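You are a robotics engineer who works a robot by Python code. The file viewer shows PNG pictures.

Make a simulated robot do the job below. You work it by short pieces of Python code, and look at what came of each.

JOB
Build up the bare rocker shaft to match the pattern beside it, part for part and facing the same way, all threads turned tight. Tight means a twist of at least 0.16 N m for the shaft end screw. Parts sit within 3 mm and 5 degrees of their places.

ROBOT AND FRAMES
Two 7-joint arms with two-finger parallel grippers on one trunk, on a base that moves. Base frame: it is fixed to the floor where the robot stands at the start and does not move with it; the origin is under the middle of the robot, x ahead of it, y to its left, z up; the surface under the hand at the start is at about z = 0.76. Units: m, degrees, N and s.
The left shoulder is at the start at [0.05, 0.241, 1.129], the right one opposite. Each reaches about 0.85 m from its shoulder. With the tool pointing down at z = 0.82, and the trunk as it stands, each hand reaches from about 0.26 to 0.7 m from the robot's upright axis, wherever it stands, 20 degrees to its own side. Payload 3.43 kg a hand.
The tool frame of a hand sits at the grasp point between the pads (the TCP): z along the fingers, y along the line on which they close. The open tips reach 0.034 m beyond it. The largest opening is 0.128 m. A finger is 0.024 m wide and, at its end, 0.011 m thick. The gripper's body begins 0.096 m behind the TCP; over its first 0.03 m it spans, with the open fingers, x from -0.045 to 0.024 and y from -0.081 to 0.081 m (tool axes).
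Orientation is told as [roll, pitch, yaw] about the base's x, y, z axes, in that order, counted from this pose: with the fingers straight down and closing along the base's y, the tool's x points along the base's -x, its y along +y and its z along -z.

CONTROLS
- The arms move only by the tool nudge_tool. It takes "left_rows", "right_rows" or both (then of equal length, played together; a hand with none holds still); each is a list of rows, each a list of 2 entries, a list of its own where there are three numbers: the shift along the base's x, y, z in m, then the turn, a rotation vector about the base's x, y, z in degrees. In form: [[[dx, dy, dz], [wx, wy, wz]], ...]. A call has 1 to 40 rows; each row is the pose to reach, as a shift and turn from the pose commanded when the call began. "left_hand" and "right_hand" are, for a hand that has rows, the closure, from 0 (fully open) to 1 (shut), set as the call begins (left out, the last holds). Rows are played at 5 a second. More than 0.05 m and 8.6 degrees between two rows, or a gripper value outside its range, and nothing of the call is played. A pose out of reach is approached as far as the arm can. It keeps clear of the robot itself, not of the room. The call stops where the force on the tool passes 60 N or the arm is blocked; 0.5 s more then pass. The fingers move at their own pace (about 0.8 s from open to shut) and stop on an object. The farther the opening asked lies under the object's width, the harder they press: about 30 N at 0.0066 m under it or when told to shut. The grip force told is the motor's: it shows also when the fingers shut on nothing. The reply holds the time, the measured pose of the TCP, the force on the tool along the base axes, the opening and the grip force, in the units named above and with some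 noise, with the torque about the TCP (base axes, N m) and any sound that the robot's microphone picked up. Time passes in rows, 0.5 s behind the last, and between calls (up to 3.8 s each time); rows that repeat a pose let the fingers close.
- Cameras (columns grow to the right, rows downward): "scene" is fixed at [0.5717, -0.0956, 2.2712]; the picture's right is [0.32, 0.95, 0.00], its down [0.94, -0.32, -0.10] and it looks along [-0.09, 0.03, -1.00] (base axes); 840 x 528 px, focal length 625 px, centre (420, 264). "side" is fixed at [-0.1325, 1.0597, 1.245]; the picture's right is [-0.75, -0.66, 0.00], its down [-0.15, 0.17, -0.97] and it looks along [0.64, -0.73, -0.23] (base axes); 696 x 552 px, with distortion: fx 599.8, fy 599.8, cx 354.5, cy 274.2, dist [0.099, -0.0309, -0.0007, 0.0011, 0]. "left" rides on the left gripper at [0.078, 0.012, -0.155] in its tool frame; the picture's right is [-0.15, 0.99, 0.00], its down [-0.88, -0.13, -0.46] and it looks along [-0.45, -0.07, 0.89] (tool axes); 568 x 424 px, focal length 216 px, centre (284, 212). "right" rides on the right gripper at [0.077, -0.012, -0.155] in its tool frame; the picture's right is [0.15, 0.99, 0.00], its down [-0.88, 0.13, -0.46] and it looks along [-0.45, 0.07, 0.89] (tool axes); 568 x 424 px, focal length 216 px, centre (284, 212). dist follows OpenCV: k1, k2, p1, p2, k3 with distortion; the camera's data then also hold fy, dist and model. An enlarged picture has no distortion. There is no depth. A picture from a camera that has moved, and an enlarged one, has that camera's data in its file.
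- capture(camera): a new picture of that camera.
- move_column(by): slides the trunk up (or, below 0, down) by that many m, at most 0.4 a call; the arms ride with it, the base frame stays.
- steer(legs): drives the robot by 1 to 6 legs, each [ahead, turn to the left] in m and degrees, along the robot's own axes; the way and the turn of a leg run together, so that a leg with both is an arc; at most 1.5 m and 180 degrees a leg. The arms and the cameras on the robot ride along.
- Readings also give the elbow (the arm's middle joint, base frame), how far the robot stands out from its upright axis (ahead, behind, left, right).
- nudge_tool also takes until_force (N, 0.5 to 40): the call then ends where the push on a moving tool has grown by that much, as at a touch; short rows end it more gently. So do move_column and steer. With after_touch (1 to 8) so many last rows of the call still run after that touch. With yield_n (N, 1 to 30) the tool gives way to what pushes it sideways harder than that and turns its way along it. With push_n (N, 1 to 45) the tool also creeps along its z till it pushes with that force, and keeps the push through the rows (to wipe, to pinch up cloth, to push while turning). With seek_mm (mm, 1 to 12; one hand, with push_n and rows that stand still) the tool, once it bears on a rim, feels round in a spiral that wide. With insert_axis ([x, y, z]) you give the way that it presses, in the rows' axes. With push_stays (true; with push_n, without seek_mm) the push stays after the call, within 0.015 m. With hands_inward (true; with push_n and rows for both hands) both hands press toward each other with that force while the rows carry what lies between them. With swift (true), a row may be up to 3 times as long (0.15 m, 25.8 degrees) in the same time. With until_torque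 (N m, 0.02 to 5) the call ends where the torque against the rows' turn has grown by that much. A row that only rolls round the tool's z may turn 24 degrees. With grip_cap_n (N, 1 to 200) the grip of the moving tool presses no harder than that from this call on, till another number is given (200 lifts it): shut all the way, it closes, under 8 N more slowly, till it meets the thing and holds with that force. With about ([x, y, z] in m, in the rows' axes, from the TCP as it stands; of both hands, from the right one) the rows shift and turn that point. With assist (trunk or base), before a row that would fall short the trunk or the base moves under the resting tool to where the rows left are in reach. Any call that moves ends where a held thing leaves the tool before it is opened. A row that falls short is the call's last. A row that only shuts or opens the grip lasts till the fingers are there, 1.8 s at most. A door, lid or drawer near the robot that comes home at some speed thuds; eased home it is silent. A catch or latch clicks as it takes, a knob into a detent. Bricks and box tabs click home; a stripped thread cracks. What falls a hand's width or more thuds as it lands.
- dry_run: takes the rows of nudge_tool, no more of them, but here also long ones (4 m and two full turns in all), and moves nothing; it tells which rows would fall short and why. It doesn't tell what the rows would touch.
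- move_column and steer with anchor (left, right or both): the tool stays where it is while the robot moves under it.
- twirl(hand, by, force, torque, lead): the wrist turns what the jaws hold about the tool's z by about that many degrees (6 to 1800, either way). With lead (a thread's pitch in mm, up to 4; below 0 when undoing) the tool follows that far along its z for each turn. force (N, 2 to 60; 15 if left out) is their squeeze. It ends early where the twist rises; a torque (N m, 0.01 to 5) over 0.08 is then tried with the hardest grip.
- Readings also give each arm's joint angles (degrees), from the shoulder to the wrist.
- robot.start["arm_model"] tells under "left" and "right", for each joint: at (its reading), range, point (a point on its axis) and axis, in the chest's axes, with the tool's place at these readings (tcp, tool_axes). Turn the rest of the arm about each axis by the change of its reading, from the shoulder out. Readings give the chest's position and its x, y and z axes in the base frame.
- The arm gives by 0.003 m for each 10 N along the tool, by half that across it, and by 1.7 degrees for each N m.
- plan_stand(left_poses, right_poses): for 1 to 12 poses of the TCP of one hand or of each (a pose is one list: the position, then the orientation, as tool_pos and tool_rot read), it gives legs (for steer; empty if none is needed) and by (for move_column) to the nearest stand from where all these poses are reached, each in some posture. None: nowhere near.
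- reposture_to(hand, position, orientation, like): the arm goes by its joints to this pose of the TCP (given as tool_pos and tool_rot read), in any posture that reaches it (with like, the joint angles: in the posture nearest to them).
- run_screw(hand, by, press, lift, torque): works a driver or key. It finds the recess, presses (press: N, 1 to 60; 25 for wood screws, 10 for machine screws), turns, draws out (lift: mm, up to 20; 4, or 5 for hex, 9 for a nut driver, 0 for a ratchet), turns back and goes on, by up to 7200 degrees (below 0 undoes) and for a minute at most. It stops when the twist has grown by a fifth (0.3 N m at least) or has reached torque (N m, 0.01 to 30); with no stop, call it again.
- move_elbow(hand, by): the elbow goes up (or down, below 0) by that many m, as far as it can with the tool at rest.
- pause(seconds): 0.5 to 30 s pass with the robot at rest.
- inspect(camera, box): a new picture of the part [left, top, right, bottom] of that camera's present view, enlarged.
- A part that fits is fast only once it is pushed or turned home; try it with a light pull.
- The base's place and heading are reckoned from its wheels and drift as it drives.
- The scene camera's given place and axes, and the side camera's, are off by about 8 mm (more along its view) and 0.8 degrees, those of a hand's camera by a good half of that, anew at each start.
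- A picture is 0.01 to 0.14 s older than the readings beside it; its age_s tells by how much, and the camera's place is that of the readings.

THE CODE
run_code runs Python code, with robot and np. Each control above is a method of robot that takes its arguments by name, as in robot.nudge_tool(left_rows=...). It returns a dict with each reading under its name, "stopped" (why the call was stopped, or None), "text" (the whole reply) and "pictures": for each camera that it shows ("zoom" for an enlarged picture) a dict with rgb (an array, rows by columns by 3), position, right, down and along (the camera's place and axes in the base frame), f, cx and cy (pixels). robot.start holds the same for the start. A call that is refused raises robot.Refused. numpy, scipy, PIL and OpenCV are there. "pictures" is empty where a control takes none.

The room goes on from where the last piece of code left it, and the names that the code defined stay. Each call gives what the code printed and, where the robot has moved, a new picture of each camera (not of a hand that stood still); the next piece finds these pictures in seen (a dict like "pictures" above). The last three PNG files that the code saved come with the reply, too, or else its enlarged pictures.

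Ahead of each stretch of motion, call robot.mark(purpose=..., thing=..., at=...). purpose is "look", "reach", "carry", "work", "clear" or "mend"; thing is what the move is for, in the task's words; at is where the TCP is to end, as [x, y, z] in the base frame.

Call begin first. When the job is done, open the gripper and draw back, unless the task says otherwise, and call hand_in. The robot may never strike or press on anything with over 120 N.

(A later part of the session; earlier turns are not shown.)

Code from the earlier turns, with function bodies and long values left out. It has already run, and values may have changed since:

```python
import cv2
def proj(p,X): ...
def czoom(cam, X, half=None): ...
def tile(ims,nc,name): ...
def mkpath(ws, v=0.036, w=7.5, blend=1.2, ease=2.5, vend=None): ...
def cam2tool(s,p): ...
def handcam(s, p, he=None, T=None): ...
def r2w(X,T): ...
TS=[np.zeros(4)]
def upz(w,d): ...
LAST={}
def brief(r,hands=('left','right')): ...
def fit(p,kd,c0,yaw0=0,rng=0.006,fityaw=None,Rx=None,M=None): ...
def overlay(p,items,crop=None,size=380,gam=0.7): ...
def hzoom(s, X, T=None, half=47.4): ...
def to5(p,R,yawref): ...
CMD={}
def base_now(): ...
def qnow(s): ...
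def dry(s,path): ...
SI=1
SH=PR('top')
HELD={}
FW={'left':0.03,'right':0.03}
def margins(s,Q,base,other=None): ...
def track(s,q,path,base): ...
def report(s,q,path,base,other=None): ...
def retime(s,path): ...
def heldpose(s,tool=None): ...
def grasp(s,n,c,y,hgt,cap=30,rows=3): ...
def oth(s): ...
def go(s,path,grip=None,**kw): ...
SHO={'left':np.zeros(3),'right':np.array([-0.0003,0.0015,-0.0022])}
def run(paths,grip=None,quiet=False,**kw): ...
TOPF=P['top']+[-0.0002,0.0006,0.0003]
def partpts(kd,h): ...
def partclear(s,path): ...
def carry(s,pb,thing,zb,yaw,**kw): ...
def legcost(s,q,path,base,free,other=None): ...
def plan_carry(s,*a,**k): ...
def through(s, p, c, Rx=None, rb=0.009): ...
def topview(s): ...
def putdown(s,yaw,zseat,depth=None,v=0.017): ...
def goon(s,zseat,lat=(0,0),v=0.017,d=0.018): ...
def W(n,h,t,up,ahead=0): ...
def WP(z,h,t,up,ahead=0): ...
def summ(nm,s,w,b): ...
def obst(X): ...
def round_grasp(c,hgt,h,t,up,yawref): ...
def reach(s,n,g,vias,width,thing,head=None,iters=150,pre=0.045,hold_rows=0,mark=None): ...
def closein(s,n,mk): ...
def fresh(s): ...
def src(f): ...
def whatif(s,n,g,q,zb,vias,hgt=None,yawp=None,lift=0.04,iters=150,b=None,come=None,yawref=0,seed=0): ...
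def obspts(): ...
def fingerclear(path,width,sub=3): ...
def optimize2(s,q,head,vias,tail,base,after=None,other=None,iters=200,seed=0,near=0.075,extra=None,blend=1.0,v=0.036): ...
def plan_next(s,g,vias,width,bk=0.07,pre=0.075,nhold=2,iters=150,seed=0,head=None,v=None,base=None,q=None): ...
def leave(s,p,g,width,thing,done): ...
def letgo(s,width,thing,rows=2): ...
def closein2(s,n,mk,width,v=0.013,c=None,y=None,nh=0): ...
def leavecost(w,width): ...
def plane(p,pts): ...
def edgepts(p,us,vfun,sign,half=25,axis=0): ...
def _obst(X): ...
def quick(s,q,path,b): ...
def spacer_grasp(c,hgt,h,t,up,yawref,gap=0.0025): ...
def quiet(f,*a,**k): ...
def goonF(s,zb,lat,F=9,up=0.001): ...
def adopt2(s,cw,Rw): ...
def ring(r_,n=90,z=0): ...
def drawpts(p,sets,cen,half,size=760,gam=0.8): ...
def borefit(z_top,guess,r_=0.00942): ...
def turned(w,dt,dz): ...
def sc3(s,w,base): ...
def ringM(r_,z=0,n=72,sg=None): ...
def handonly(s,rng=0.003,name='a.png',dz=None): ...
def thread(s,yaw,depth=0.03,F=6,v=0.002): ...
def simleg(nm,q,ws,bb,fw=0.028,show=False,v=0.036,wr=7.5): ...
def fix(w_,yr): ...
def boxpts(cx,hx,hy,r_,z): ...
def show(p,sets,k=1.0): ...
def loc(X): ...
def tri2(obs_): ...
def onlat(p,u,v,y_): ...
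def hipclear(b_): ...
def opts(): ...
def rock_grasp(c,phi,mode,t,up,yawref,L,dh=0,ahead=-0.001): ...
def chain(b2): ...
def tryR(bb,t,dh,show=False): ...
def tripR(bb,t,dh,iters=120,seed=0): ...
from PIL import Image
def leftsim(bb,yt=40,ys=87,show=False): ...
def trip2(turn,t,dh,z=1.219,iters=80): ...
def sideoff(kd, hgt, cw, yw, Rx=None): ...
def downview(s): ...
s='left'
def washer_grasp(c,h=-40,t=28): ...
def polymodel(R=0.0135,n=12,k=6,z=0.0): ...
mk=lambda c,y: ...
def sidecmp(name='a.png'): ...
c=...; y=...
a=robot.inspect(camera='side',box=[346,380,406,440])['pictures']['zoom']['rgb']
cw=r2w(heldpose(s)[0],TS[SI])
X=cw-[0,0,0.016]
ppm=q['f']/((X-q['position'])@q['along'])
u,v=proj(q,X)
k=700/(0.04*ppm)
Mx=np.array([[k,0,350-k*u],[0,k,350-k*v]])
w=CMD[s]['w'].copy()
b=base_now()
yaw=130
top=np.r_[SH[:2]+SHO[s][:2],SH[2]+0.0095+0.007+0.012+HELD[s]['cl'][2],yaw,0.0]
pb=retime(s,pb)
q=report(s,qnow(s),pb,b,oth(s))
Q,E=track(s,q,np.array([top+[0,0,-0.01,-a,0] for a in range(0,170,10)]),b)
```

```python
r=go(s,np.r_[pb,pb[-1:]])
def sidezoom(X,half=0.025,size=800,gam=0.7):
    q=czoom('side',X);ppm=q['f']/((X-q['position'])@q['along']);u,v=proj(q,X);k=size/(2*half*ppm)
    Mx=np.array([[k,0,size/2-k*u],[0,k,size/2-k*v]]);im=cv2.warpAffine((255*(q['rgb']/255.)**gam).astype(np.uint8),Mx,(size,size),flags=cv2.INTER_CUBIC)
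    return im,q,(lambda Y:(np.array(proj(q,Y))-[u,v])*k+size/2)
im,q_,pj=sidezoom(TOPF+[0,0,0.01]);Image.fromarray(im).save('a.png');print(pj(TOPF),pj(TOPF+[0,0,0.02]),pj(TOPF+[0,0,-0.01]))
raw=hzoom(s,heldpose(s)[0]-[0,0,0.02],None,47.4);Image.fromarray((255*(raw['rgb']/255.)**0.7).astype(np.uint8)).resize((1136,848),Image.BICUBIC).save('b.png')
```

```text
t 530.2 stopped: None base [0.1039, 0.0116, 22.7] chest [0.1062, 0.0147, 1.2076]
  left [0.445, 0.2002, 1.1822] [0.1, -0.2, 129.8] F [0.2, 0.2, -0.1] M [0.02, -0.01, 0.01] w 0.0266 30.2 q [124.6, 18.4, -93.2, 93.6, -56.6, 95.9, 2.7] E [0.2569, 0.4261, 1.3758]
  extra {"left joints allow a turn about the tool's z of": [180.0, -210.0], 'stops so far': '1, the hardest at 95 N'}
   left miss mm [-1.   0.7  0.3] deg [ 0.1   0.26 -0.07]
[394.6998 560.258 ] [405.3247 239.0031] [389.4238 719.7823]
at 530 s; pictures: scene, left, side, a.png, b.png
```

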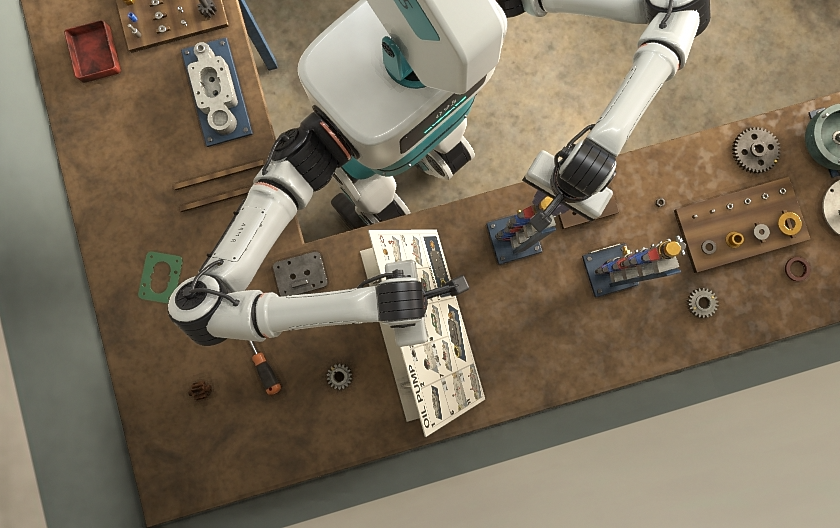

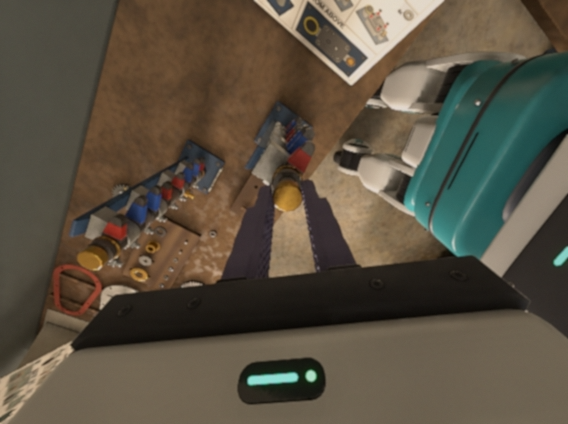

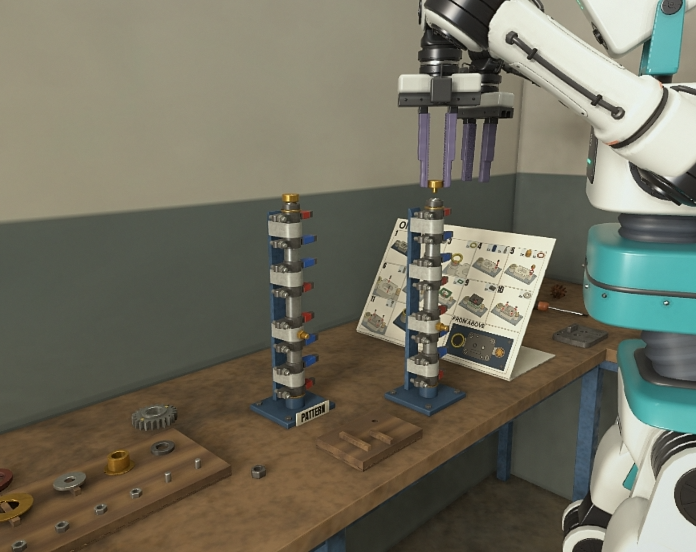

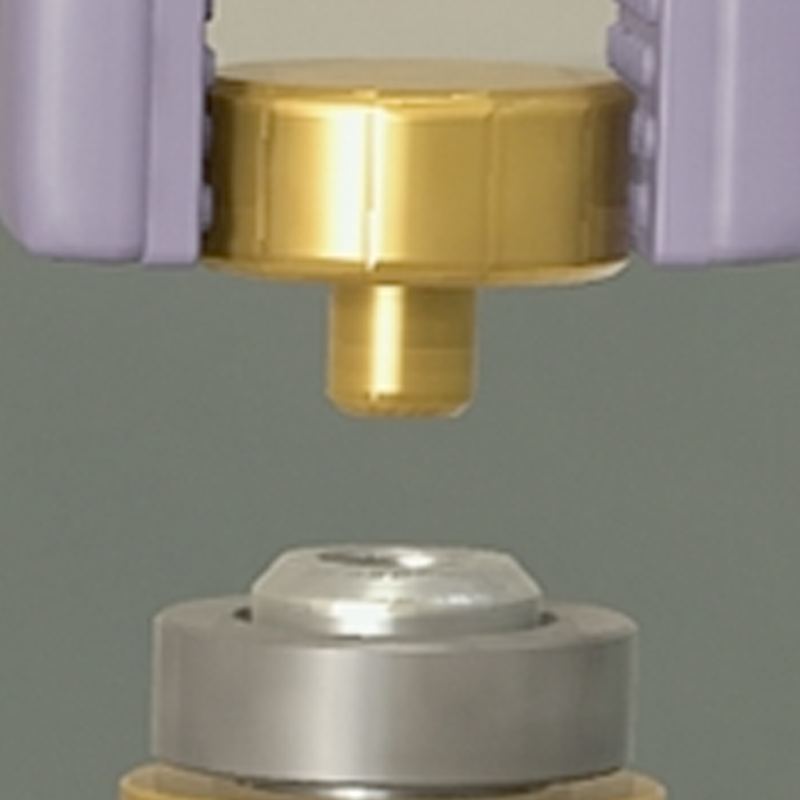

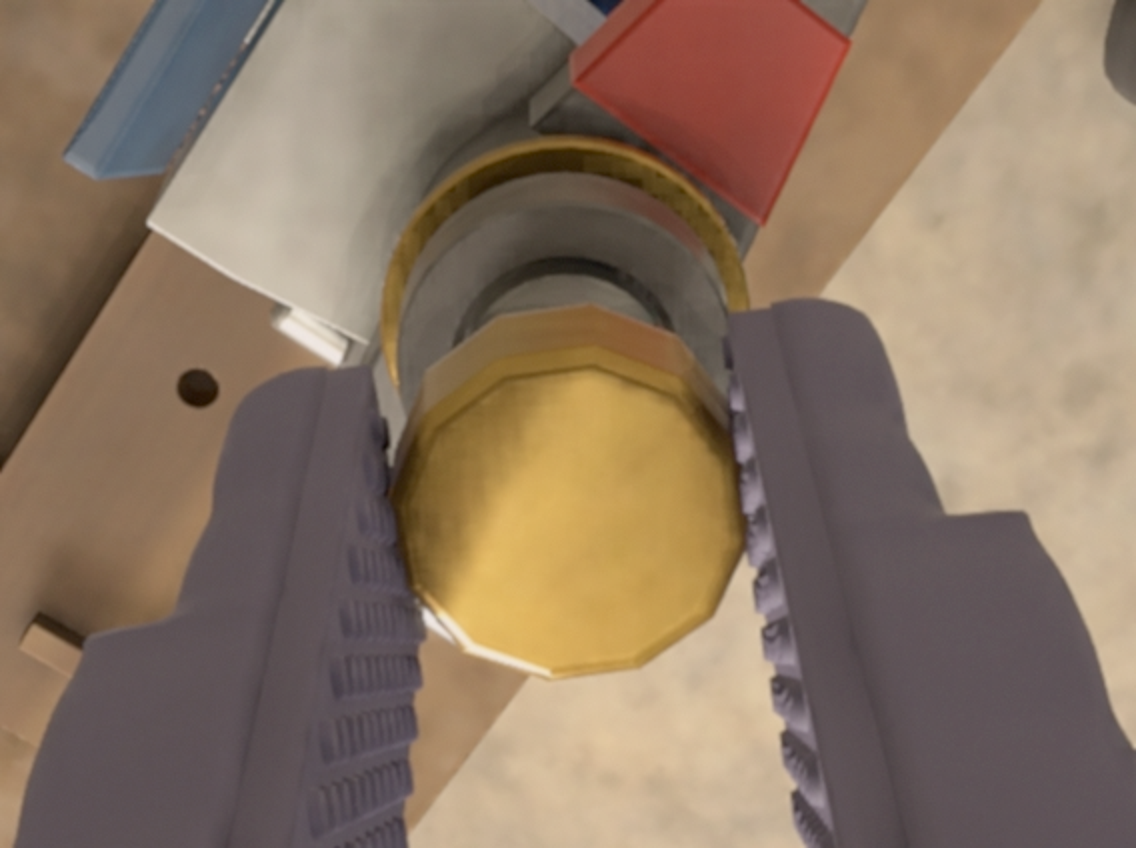

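```python
def circ(R,z,a0=0,a1=360,n=40,pol=1):
    a=np.radians(np.linspace(a0,a1,n));return np.c_[R*np.cos(a),R*np.sin(a),np.full(n,z),-np.sin(a),np.cos(a),np.zeros(n),np.ones(n)]
def screwview(dz,name='b.png'):
    # dz: head top above the shaft top, from the side camera
    ch=heldpose(s)[0];raw=hzoom(s,ch-[0,0,0.018],None,47.4);p=handcam(s,raw);t,Rt=cam2tool(s,raw)
    toward=np.degrees(np.arctan2(*(p['position']-ch)[[1,0]]));yw=to5(t,Rt,CMD[s]['w'][3])[3]
    M=np.r_[polymodel(0.01245)];best=max((fit(p,'R',ch,yw+dy,0.0012,M=M) for dy in (-8,0,8)),key=lambda a:a[2]);c1,y1,sc1=best
    Mc=np.r_[circ(0.0150,-0.0027-0.0005,toward-75,toward+75),circ(0.0102,-0.0027,toward-55,toward+55,24),circ(0.0150,-0.0125,toward-70,toward+70)]
    c2,_,sc2=fit(p,'top',c1-[0,0,dz],0,0.002,M=Mc)
    print(' head in tool mm',(Rt.T@(c1-t)*1000).round(2),'flat angle %.1f'%((y1-yw+15)%30-15),'| head - shaft mm',((c1-c2)*1000).round(2),'scores %.2f %.2f'%(sc1,sc2),'tool lean',np.degrees(Rt[:2,2]).round(2))
    tile([overlay(p,[(M,c1,y1),(Mc,c2,0)],size=800)],1,name);return c1-c2
HELD[s]['cl'][2]=0.0236
d=screwview(0.030)
```

```text
head in tool mm [-0.15 -0.04 23.6 ] flat angle -0.8 | head - shaft mm [-0.36  0.74 30.  ] scores 0.55 0.45 tool lean [-0.26  0.1 ]
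at 530 s; pictures: b.png
```

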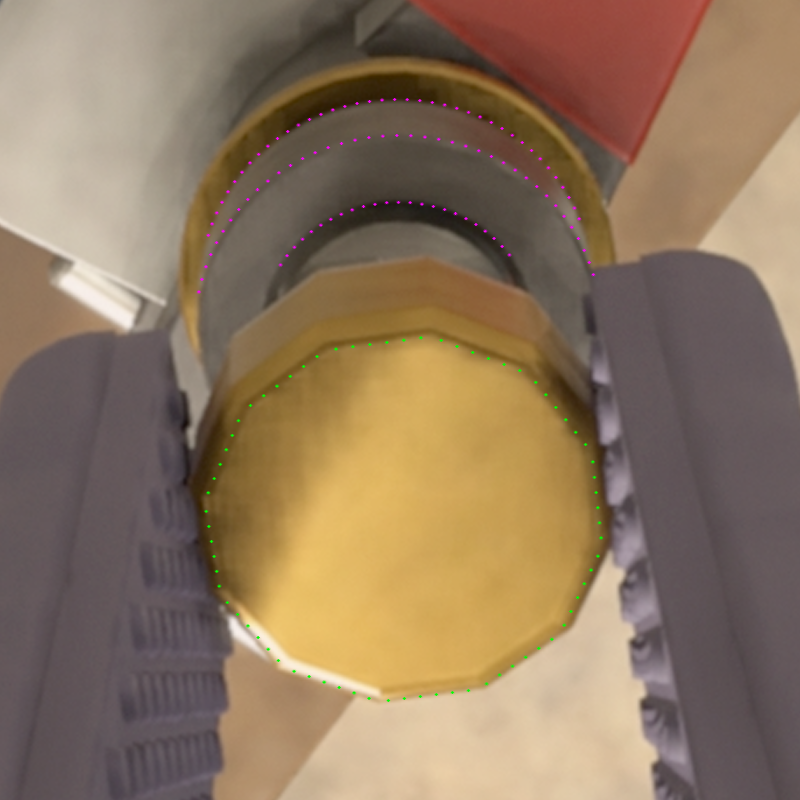

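```python
w0=CMD[s]['w'].copy();w1=w0+np.r_[0.0004,-0.0011,-0.008,0,0]
r=run({s:np.array([w0+(w1-w0)*u for u in (0.3,0.65,0.9,1.0)])},until_force=3)
im,q_,pj=sidezoom(TOPF+[0,0,0.01]);Image.fromarray(im).save('a.png')
dz=0.030+(LAST['left_tool_pos'][2]-1.1822);print(dz);d=screwview(dz)
```

```text
t 531.2 stopped: None base [0.1038, 0.0116, 22.7] chest [0.1062, 0.0148, 1.2076]
  left [0.4468, 0.1991, 1.1742] [0.1, -0.3, 129.8] F [0.2, -0.9, -0.8] M [0.01, -0.01, -0.01] w 0.0266 29.8 q [123.9, 18.5, -93.6, 94.6, -57.3, 95.0, 3.1] E [0.2582, 0.4264, 1.3766]
  extra {"left joints allow a turn about the tool's z of": [180.0, -210.0], 'stops so far': '1, the hardest at 95 N'}
   left miss mm [-0.4  2.6 -0.7] deg [ 0.1   0.35 -0.14]
0.021999999999999992
 head in tool mm [-0.19 -0.1  23.6 ] flat angle -0.0 | head - shaft mm [ 0.26  0.34 22.  ] scores 0.50 0.39 tool lean [-0.35  0.1 ]
at 531 s; pictures: scene, left, side, a.png, b.png
```

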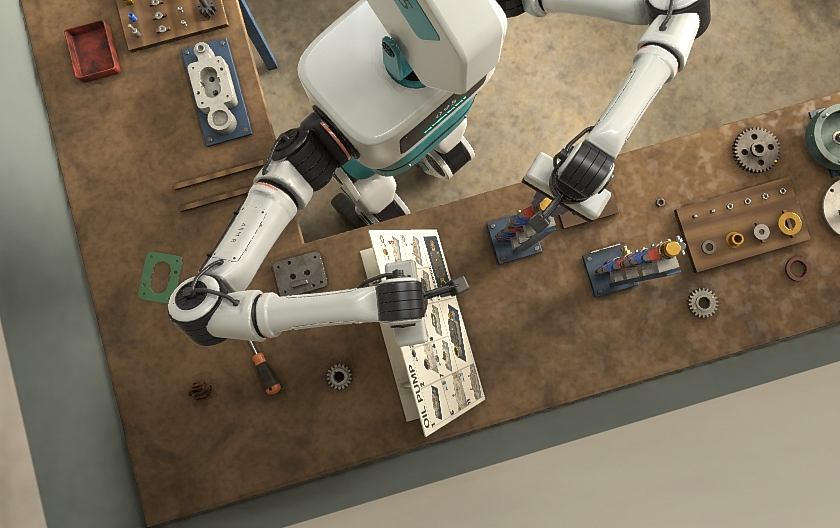

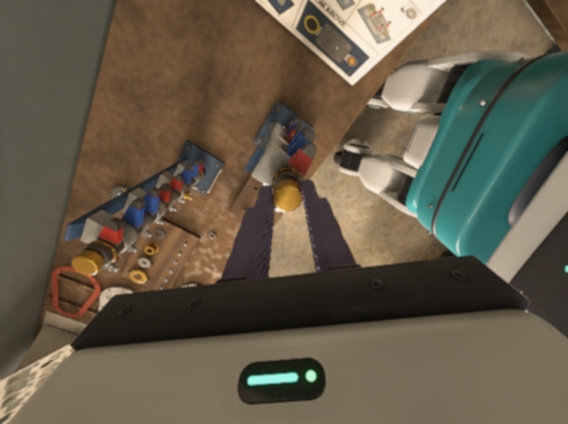

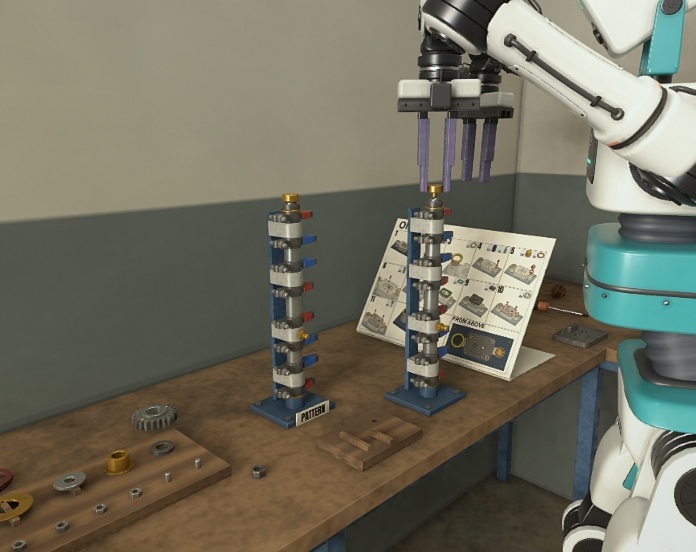

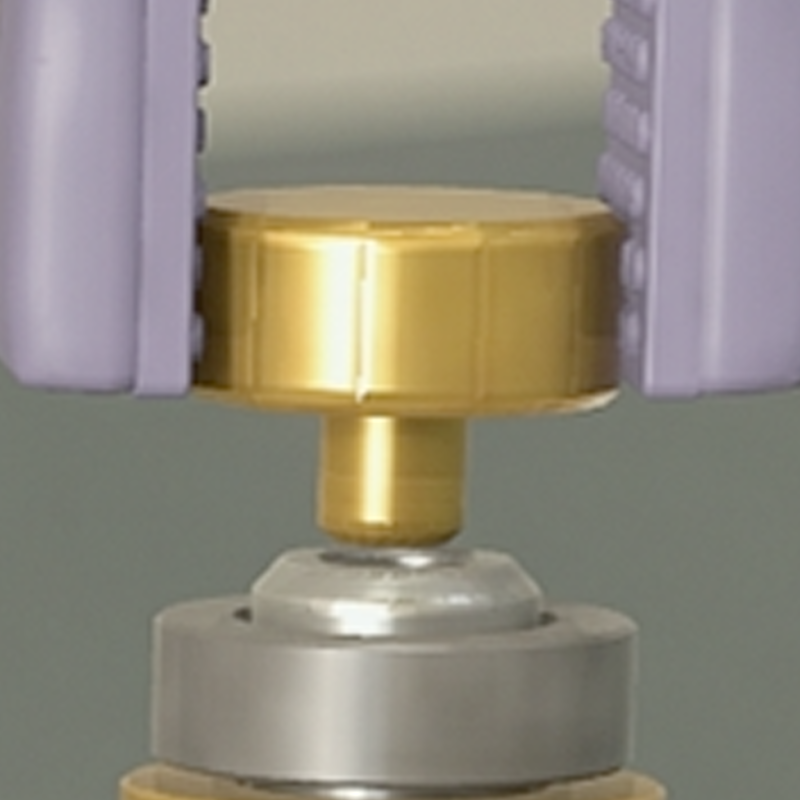

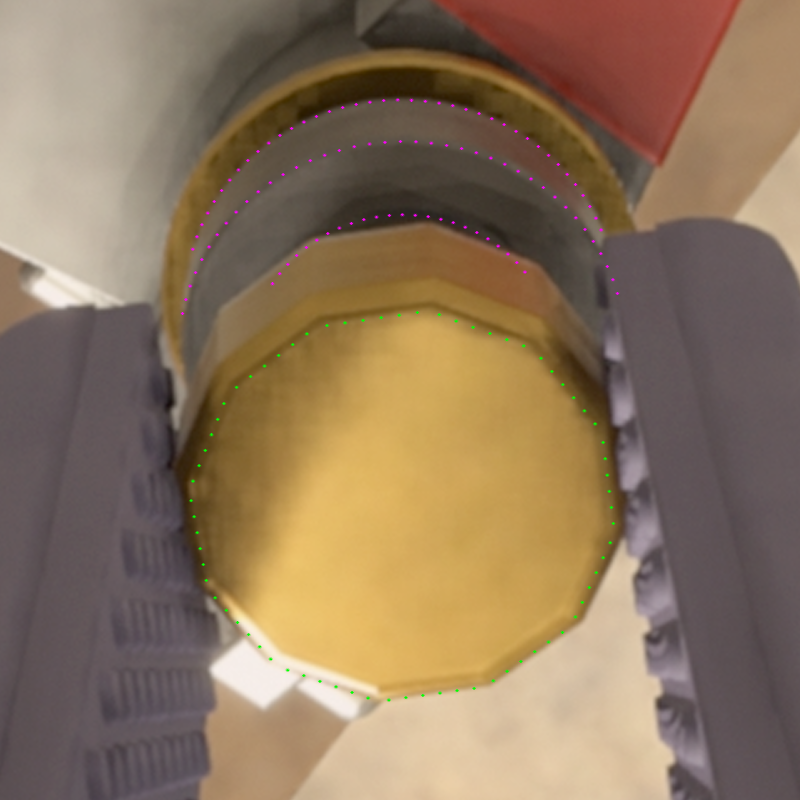

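```python
w=CMD[s]['w'].copy();w1=w+np.r_[-0.0004,-0.0004,0,0,0]
r=run({s:np.array([upz(w1,-z) for z in (0.0004,0.0014,0.0026,0.0038,0.005,0.0062,0.0074,0.0086,0.0098)])},until_force=3.5)
im,q_,pj=sidezoom(TOPF+[0,0,0.01]);Image.fromarray(im).save('a.png')
dz=0.030+(LAST['left_tool_pos'][2]-1.1822);print(dz);d=screwview(dz)
```

```text
t 532.7 stopped: stopped in row 5 (left hand): the force on the tool changed by as much as was asked; the commanded pose now lies on the row's line, as far along as the tool got base [0.1038, 0.0116, 22.7] chest [0.1058, 0.0148, 1.2075]
  left [0.4468, 0.1986, 1.1727] [0.2, -0.4, 129.8] F [-2.3, 0.7, 0.4] M [0.01, 0.06, 0.0] w 0.0266 29.9 q [123.7, 18.2, -93.6, 94.2, -57.3, 95.1, 3.1] E [0.2575, 0.426, 1.3735]
  extra {"left joints allow a turn about the tool's z of": [180.0, -210.0], 'stops so far': '1, the hardest at 95 N'}
   left miss mm [1.5 0.9 7.4] deg [ 0.12  0.44 -0.14]
0.020500000000000157
 head in tool mm [-0.25  0.19 23.6 ] flat angle 0.2 | head - shaft mm [-1.    1.69 20.5 ] scores 0.53 0.38 tool lean [-0.44  0.12]
at 533 s; pictures: scene, side, a.png, b.png
```

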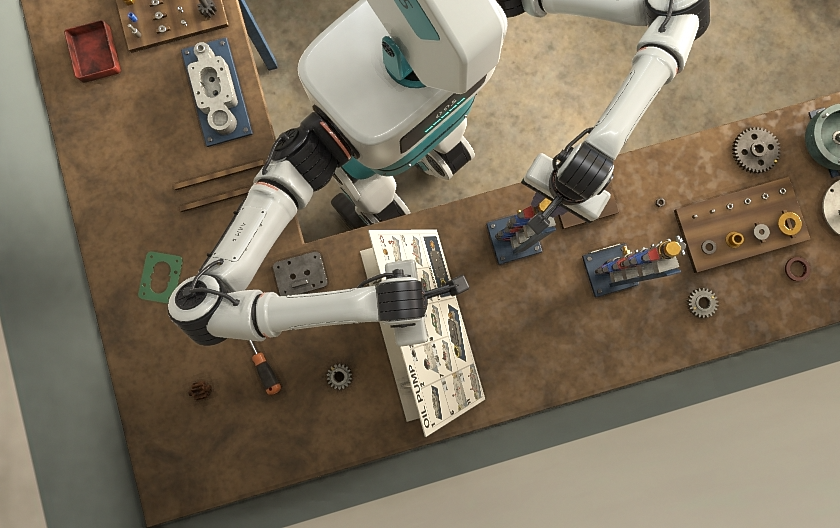

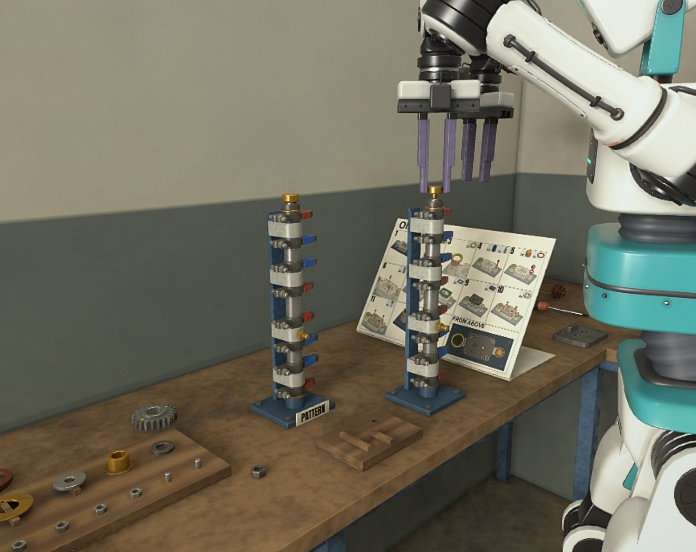

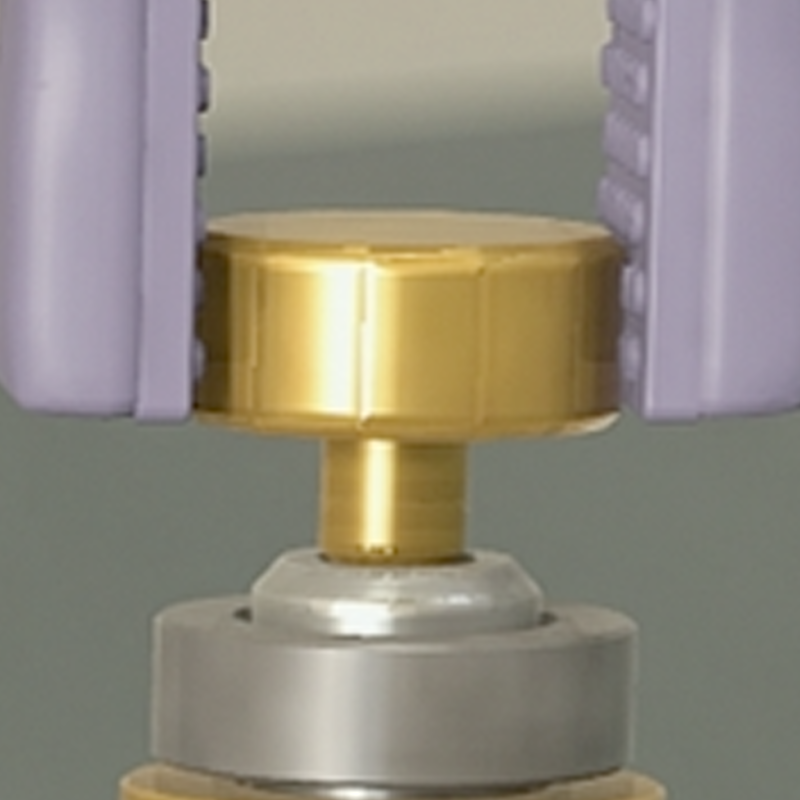

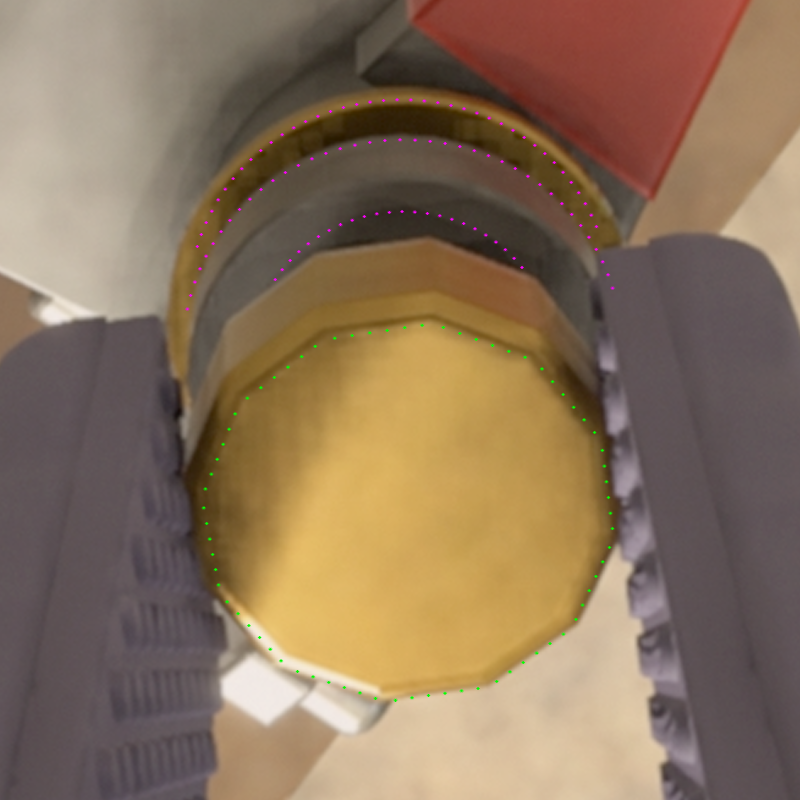

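```python
w=CMD[s]['w'].copy();w1=w+np.r_[-0.0007,0.0002,0,0,0]
r=run({s:np.array([upz(w1,-z) for z in (0.0,0.0007,0.0016,0.0026,0.0038,0.005,0.0062,0.0074,0.0086)])},until_force=4)
im,q_,pj=sidezoom(TOPF+[0,0,0.01]);Image.fromarray(im).save('a.png')
dz=0.030+(LAST['left_tool_pos'][2]-1.1822);print(dz)
```

```text
t 534.1 stopped: stopped in row 5 (left hand): the force on the tool changed by as much as was asked; the commanded pose now lies on the row's line, as far along as the tool got base [0.1038, 0.0116, 22.7] chest [0.1061, 0.0148, 1.2075]
  left [0.446, 0.1981, 1.172] [0.0, -0.2, 129.8] F [-0.3, 0.9, 0.4] M [0.02, -0.02, -0.02] w 0.0266 30.0 q [123.8, 18.5, -93.5, 94.8, -57.4, 94.9, 3.4] E [0.2575, 0.426, 1.3735]
  extra {"left joints allow a turn about the tool's z of": [180.0, -210.0], 'stops so far': '1, the hardest at 95 N'}
   left miss mm [-0.4  0.2  9.3] deg [ 0.11  0.31 -0.09]
0.019800000000000012
at 534 s; pictures: scene, side, a.png
```

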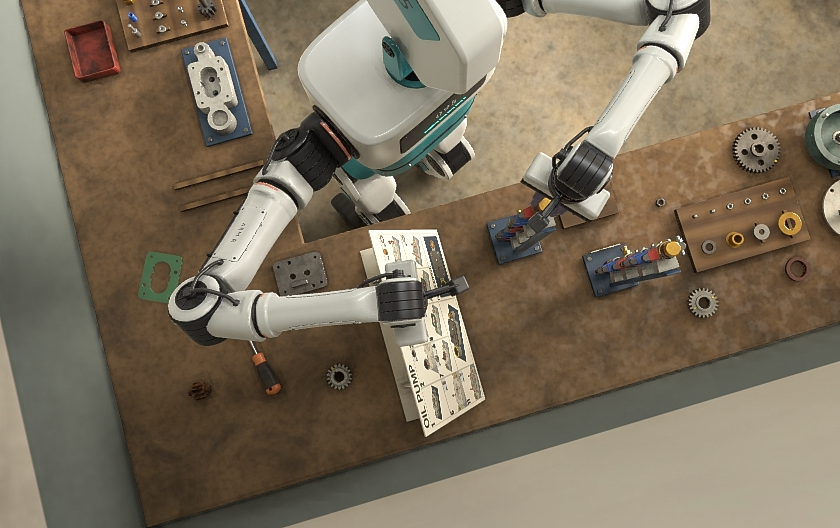

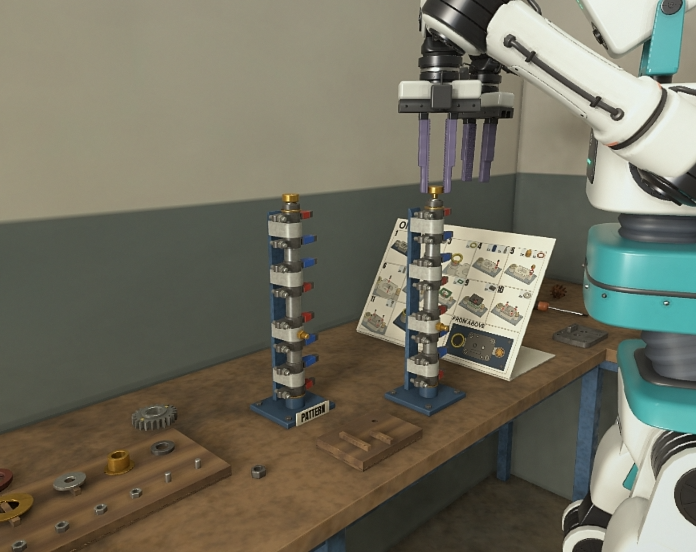

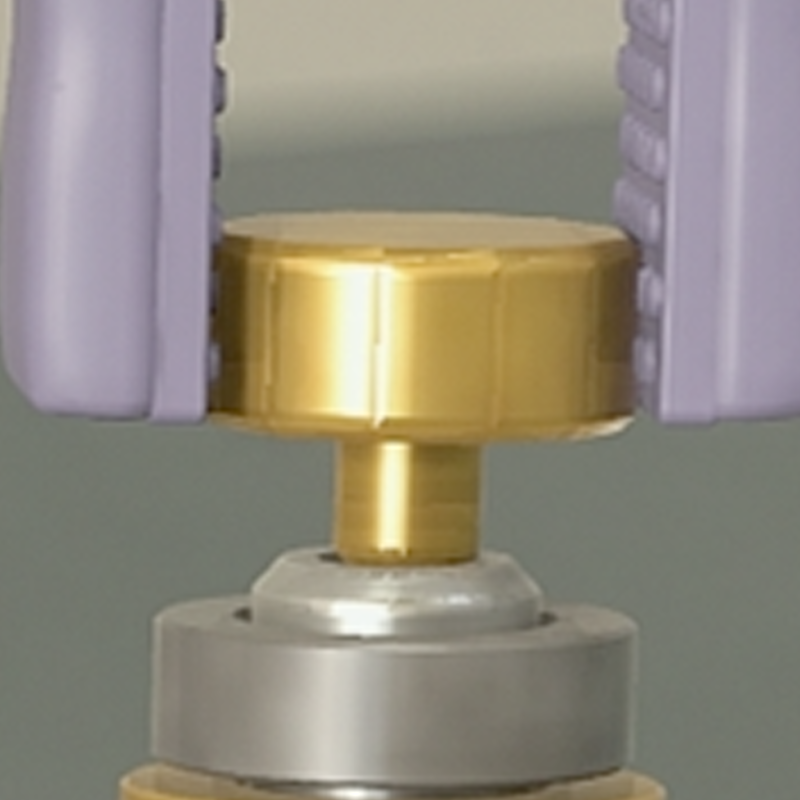

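```python
w=CMD[s]['w'].copy();print(w)
robot.mark(purpose='work',thing='shaft end screw',at=np.r_[w[:2],1.164].round(4).tolist())
w1=w+np.r_[0.00045,0.0003,0,0,0]
rows=np.array([w1+[0,0,0,-a,0] for a in np.r_[3,10,np.arange(18,163,8)]])
print(dry(s,rows))
r=run({s:rows},push_n=4,until_torque=0.12)
print(r['text'][-400:])
im,q_,pj=sidezoom(TOPF+[0,0,0.01]);Image.fromarray(im).save('a.png')
```

```text
[  0.4459   0.1981   1.1721 130.       0.    ]
every row is in reach
t 538.7 stopped: None base [0.1039, 0.0116, 22.7] chest [0.1062, 0.015, 1.2076]
  left [0.4473, 0.198, 1.1694] [0.3, -0.3, -32.0] F [1.0, 3.0, 2.7] M [0.0, 0.01, 0.02] w 0.0266 30.3 q [104.7, 16.2, -70.4, 95.6, -72.9, 111.3, -150.1] E [0.2979, 0.4326, 1.2904]
  extra {"left joints allow a turn about the tool's z of": [20.0, -360.0], 'stops so far': '1, the hardest at 95 N'}
   left miss mm [-0.6 -0.5 -2. ] deg [ 0.05 -0.42  0.04]
3.2]
right_elbow: [0.453, -0.3851, 1.3285]
left joints allow a turn about the tool's z of: [20.0, -360.0]
trunk travel left (down, up): [-0.379, 0.022]
robot x, y, heading: [0.1039, 0.0116, 22.7]
stands out: [0.452, 0.28, 0.373, 0.571]
chest position: [0.1062, 0.015, 1.2076]
chest axes: [[0.9198, 0.3924, -0.0002], [-0.3924, 0.9198, -0.0003], [0.0, 0.0003, 1.0]]
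stops so far: 1, the hardest at 95 N
at 539 s; pictures: scene, left, side, a.png
```

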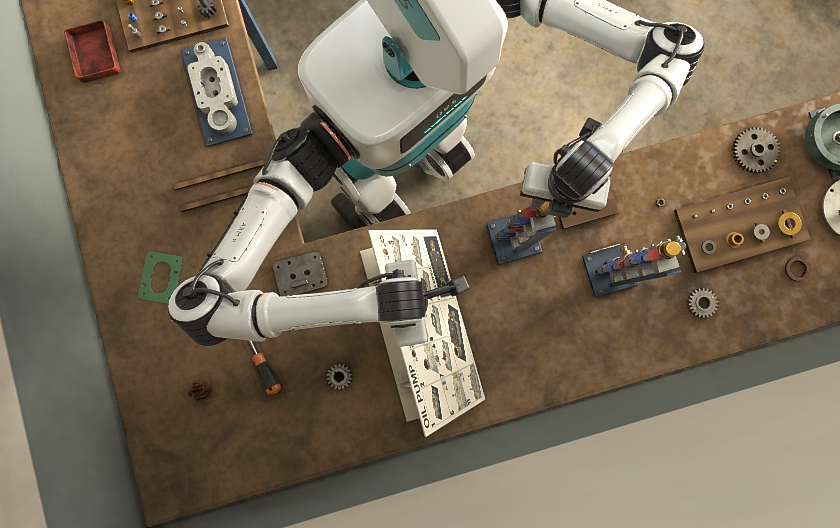

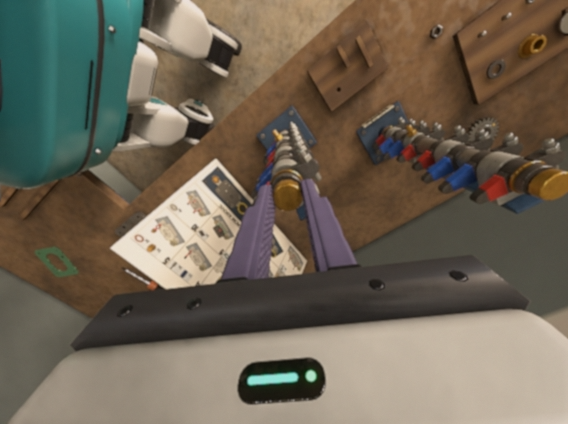

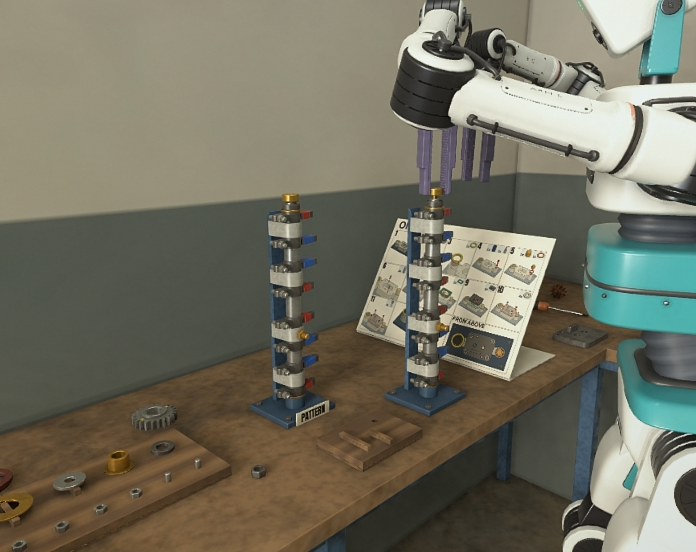

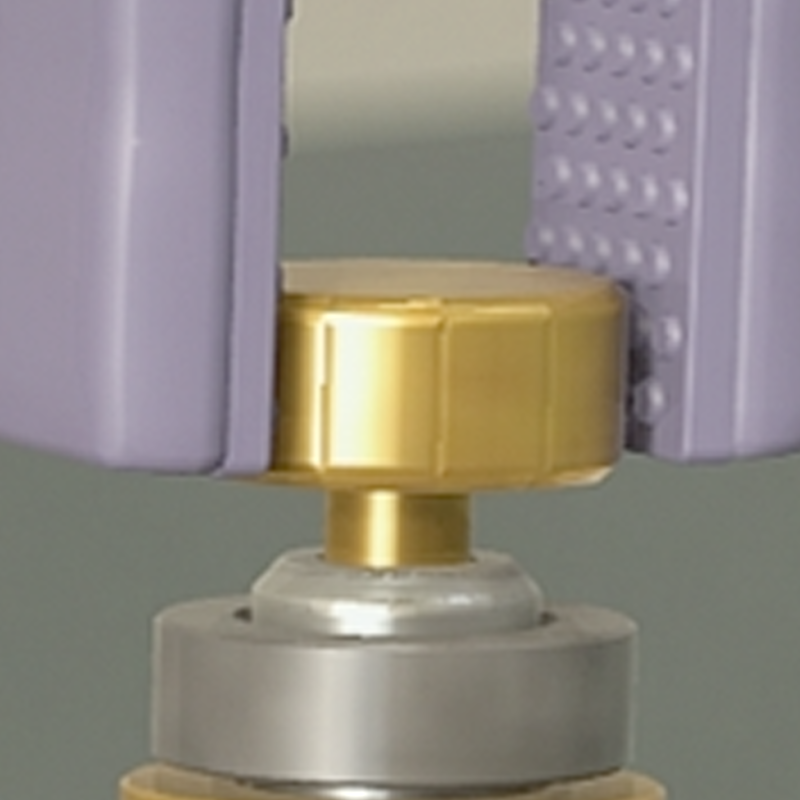

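```python
r=robot.twirl(hand='left',by=360,force=15,torque=0.24,lead=1.5)
brief(r,('left',));print(r['text'][-500:])
im,q_,pj=sidezoom(TOPF+[0,0,0.01]);Image.fromarray(im).save('a.png')
```

```text
t 563.7 stopped: None base [0.1039, 0.0116, 22.7] chest [0.1062, 0.0147, 1.2077]
  left [0.4464, 0.1982, 1.169] [0.0, -0.5, -32.0] F [0.7, -0.4, -0.2] M [-0.01, -0.01, 0.0] w 0.0416 0.1 q [100.4, 15.0, -65.5, 95.9, -76.2, 115.2, -148.9] E [0.3088, 0.4311, 1.269]
  extra {'stops so far': '1, the hardest at 95 N', 'fingers rolled': 360.0, 'strokes': 3}
moment: [0.02, -0.01, 0.0]
right_grip_width: 0.0363
right_gripper_force: 0.0
right_joint angles: [139.2, 61.0, -109.5, 115.2, -58.4, 99.0, -3.2]
right_elbow: [0.453, -0.3851, 1.3285]
trunk travel left (down, up): [-0.379, 0.023]
robot x, y, heading: [0.1039, 0.0116, 22.7]
stands out: [0.452, 0.28, 0.367, 0.571]
chest position: [0.1062, 0.0147, 1.2077]
chest axes: [[0.9198, 0.3924, 0.0], [-0.3924, 0.9198, 0.0], [0.0, 0.0, 1.0]]
stops so far: 1, the hardest at 95 N
fingers rolled: 360.0
strokes: 3
at 564 s; pictures: scene, left, side, a.png
```

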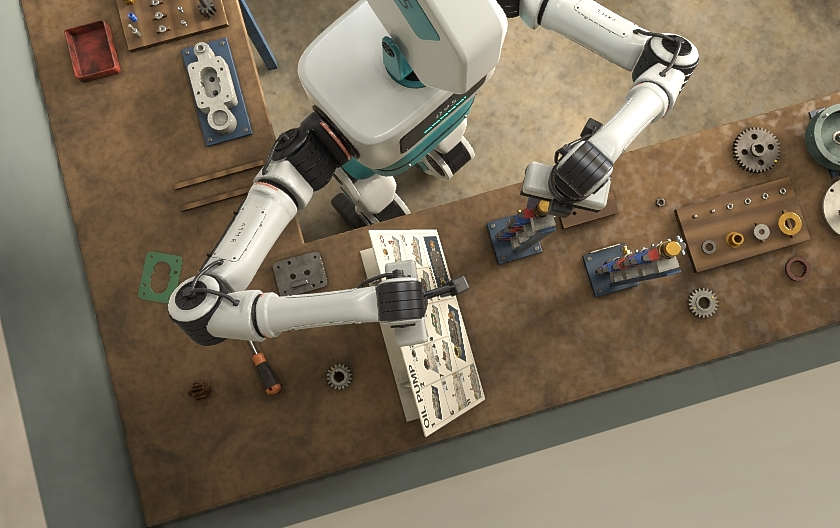

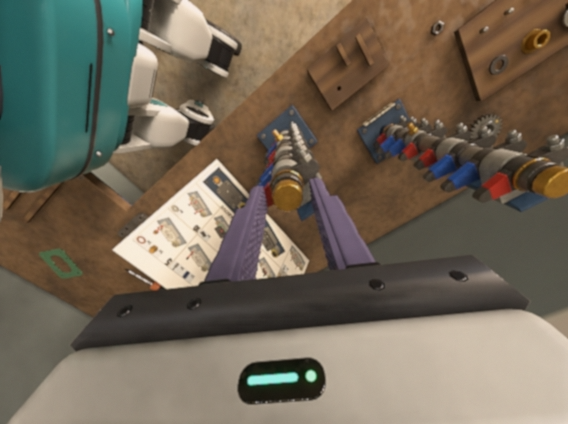

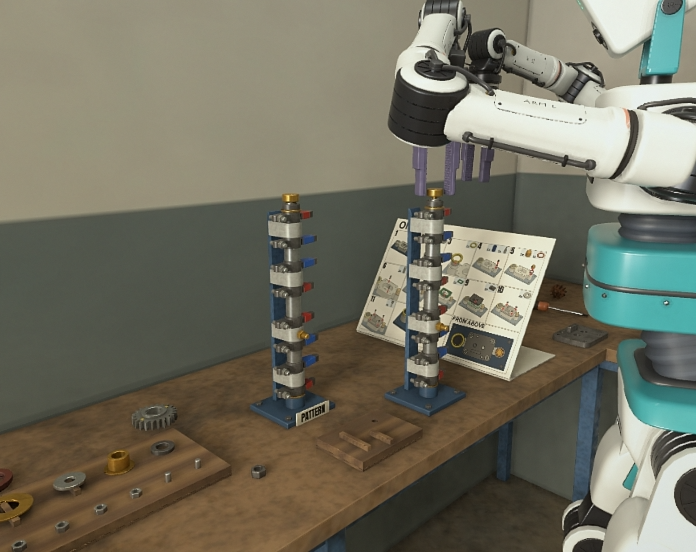

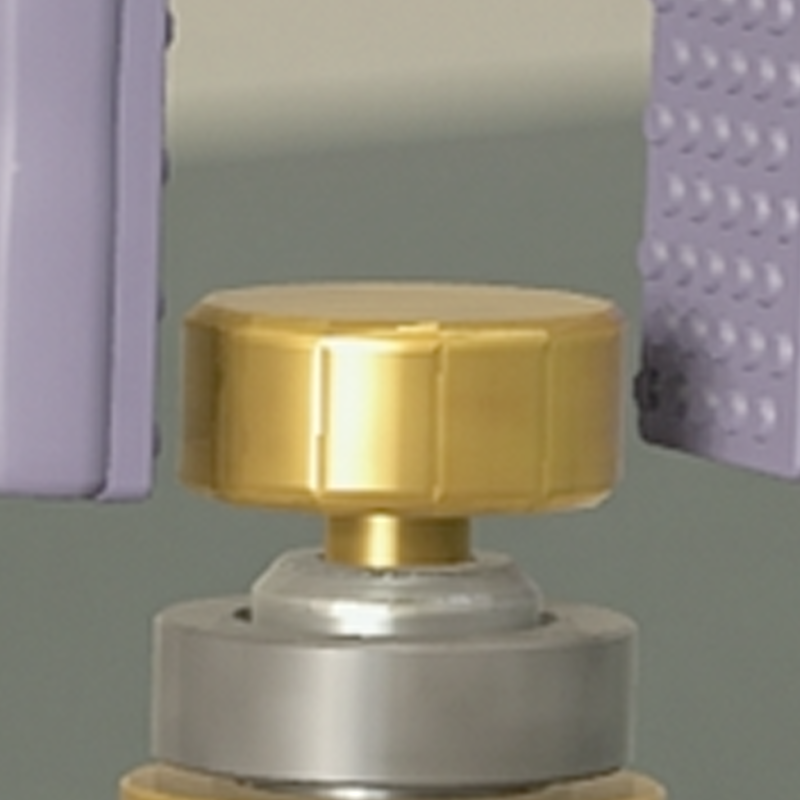

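```python
r=robot.twirl(hand='left',by=1200,force=15,torque=0.24,lead=1.5)
brief(r,('left',));print(r['text'][-600:])
im,q_,pj=sidezoom(TOPF+[0,0,0.01]);Image.fromarray(im).save('b.png');sidecmp('a.png')
```

```text
t 642.7 stopped: the twist at the wrist rose to the torque asked for base [0.1039, 0.0116, 22.7] chest [0.1062, 0.0147, 1.2077]
  left [0.446, 0.1999, 1.1649] [-0.7, 0.5, 159.0] F [-1.0, -0.7, -0.3] M [-0.04, 0.04, 0.01] w 0.0423 0.1 q [110.7, 18.1, -78.6, 96.5, -68.5, 104.8, 39.0] E [0.2849, 0.439, 1.3181]
  extra {'stops so far': '1, the hardest at 95 N', 'fingers rolled': 928.0, 'strokes': 9}
_mean force: [-0.03, -0.02, -0.09]
right_moment: [0.0, 0.01, 0.0]
right_grip_width: 0.0363
right_gripper_force: 0.0
right_joint angles: [139.2, 61.0, -109.5, 115.2, -58.4, 99.0, -3.2]
right_elbow: [0.453, -0.3851, 1.3285]
trunk travel left (down, up): [-0.379, 0.022]
robot x, y, heading: [0.1039, 0.0116, 22.7]
stands out: [0.451, 0.28, 0.378, 0.571]
chest position: [0.1062, 0.0147, 1.2077]
chest axes: [[0.9198, 0.3924, 0.0], [-0.3924, 0.9198, 0.0], [0.0, 0.0, 1.0]]
stops so far: 1, the hardest at 95 N
fingers rolled: 928.0
strokes: 9
stopped: the twist at the wrist rose to the torque asked for
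at 643 s; pictures: scene, left, side, b.png, a.png
```

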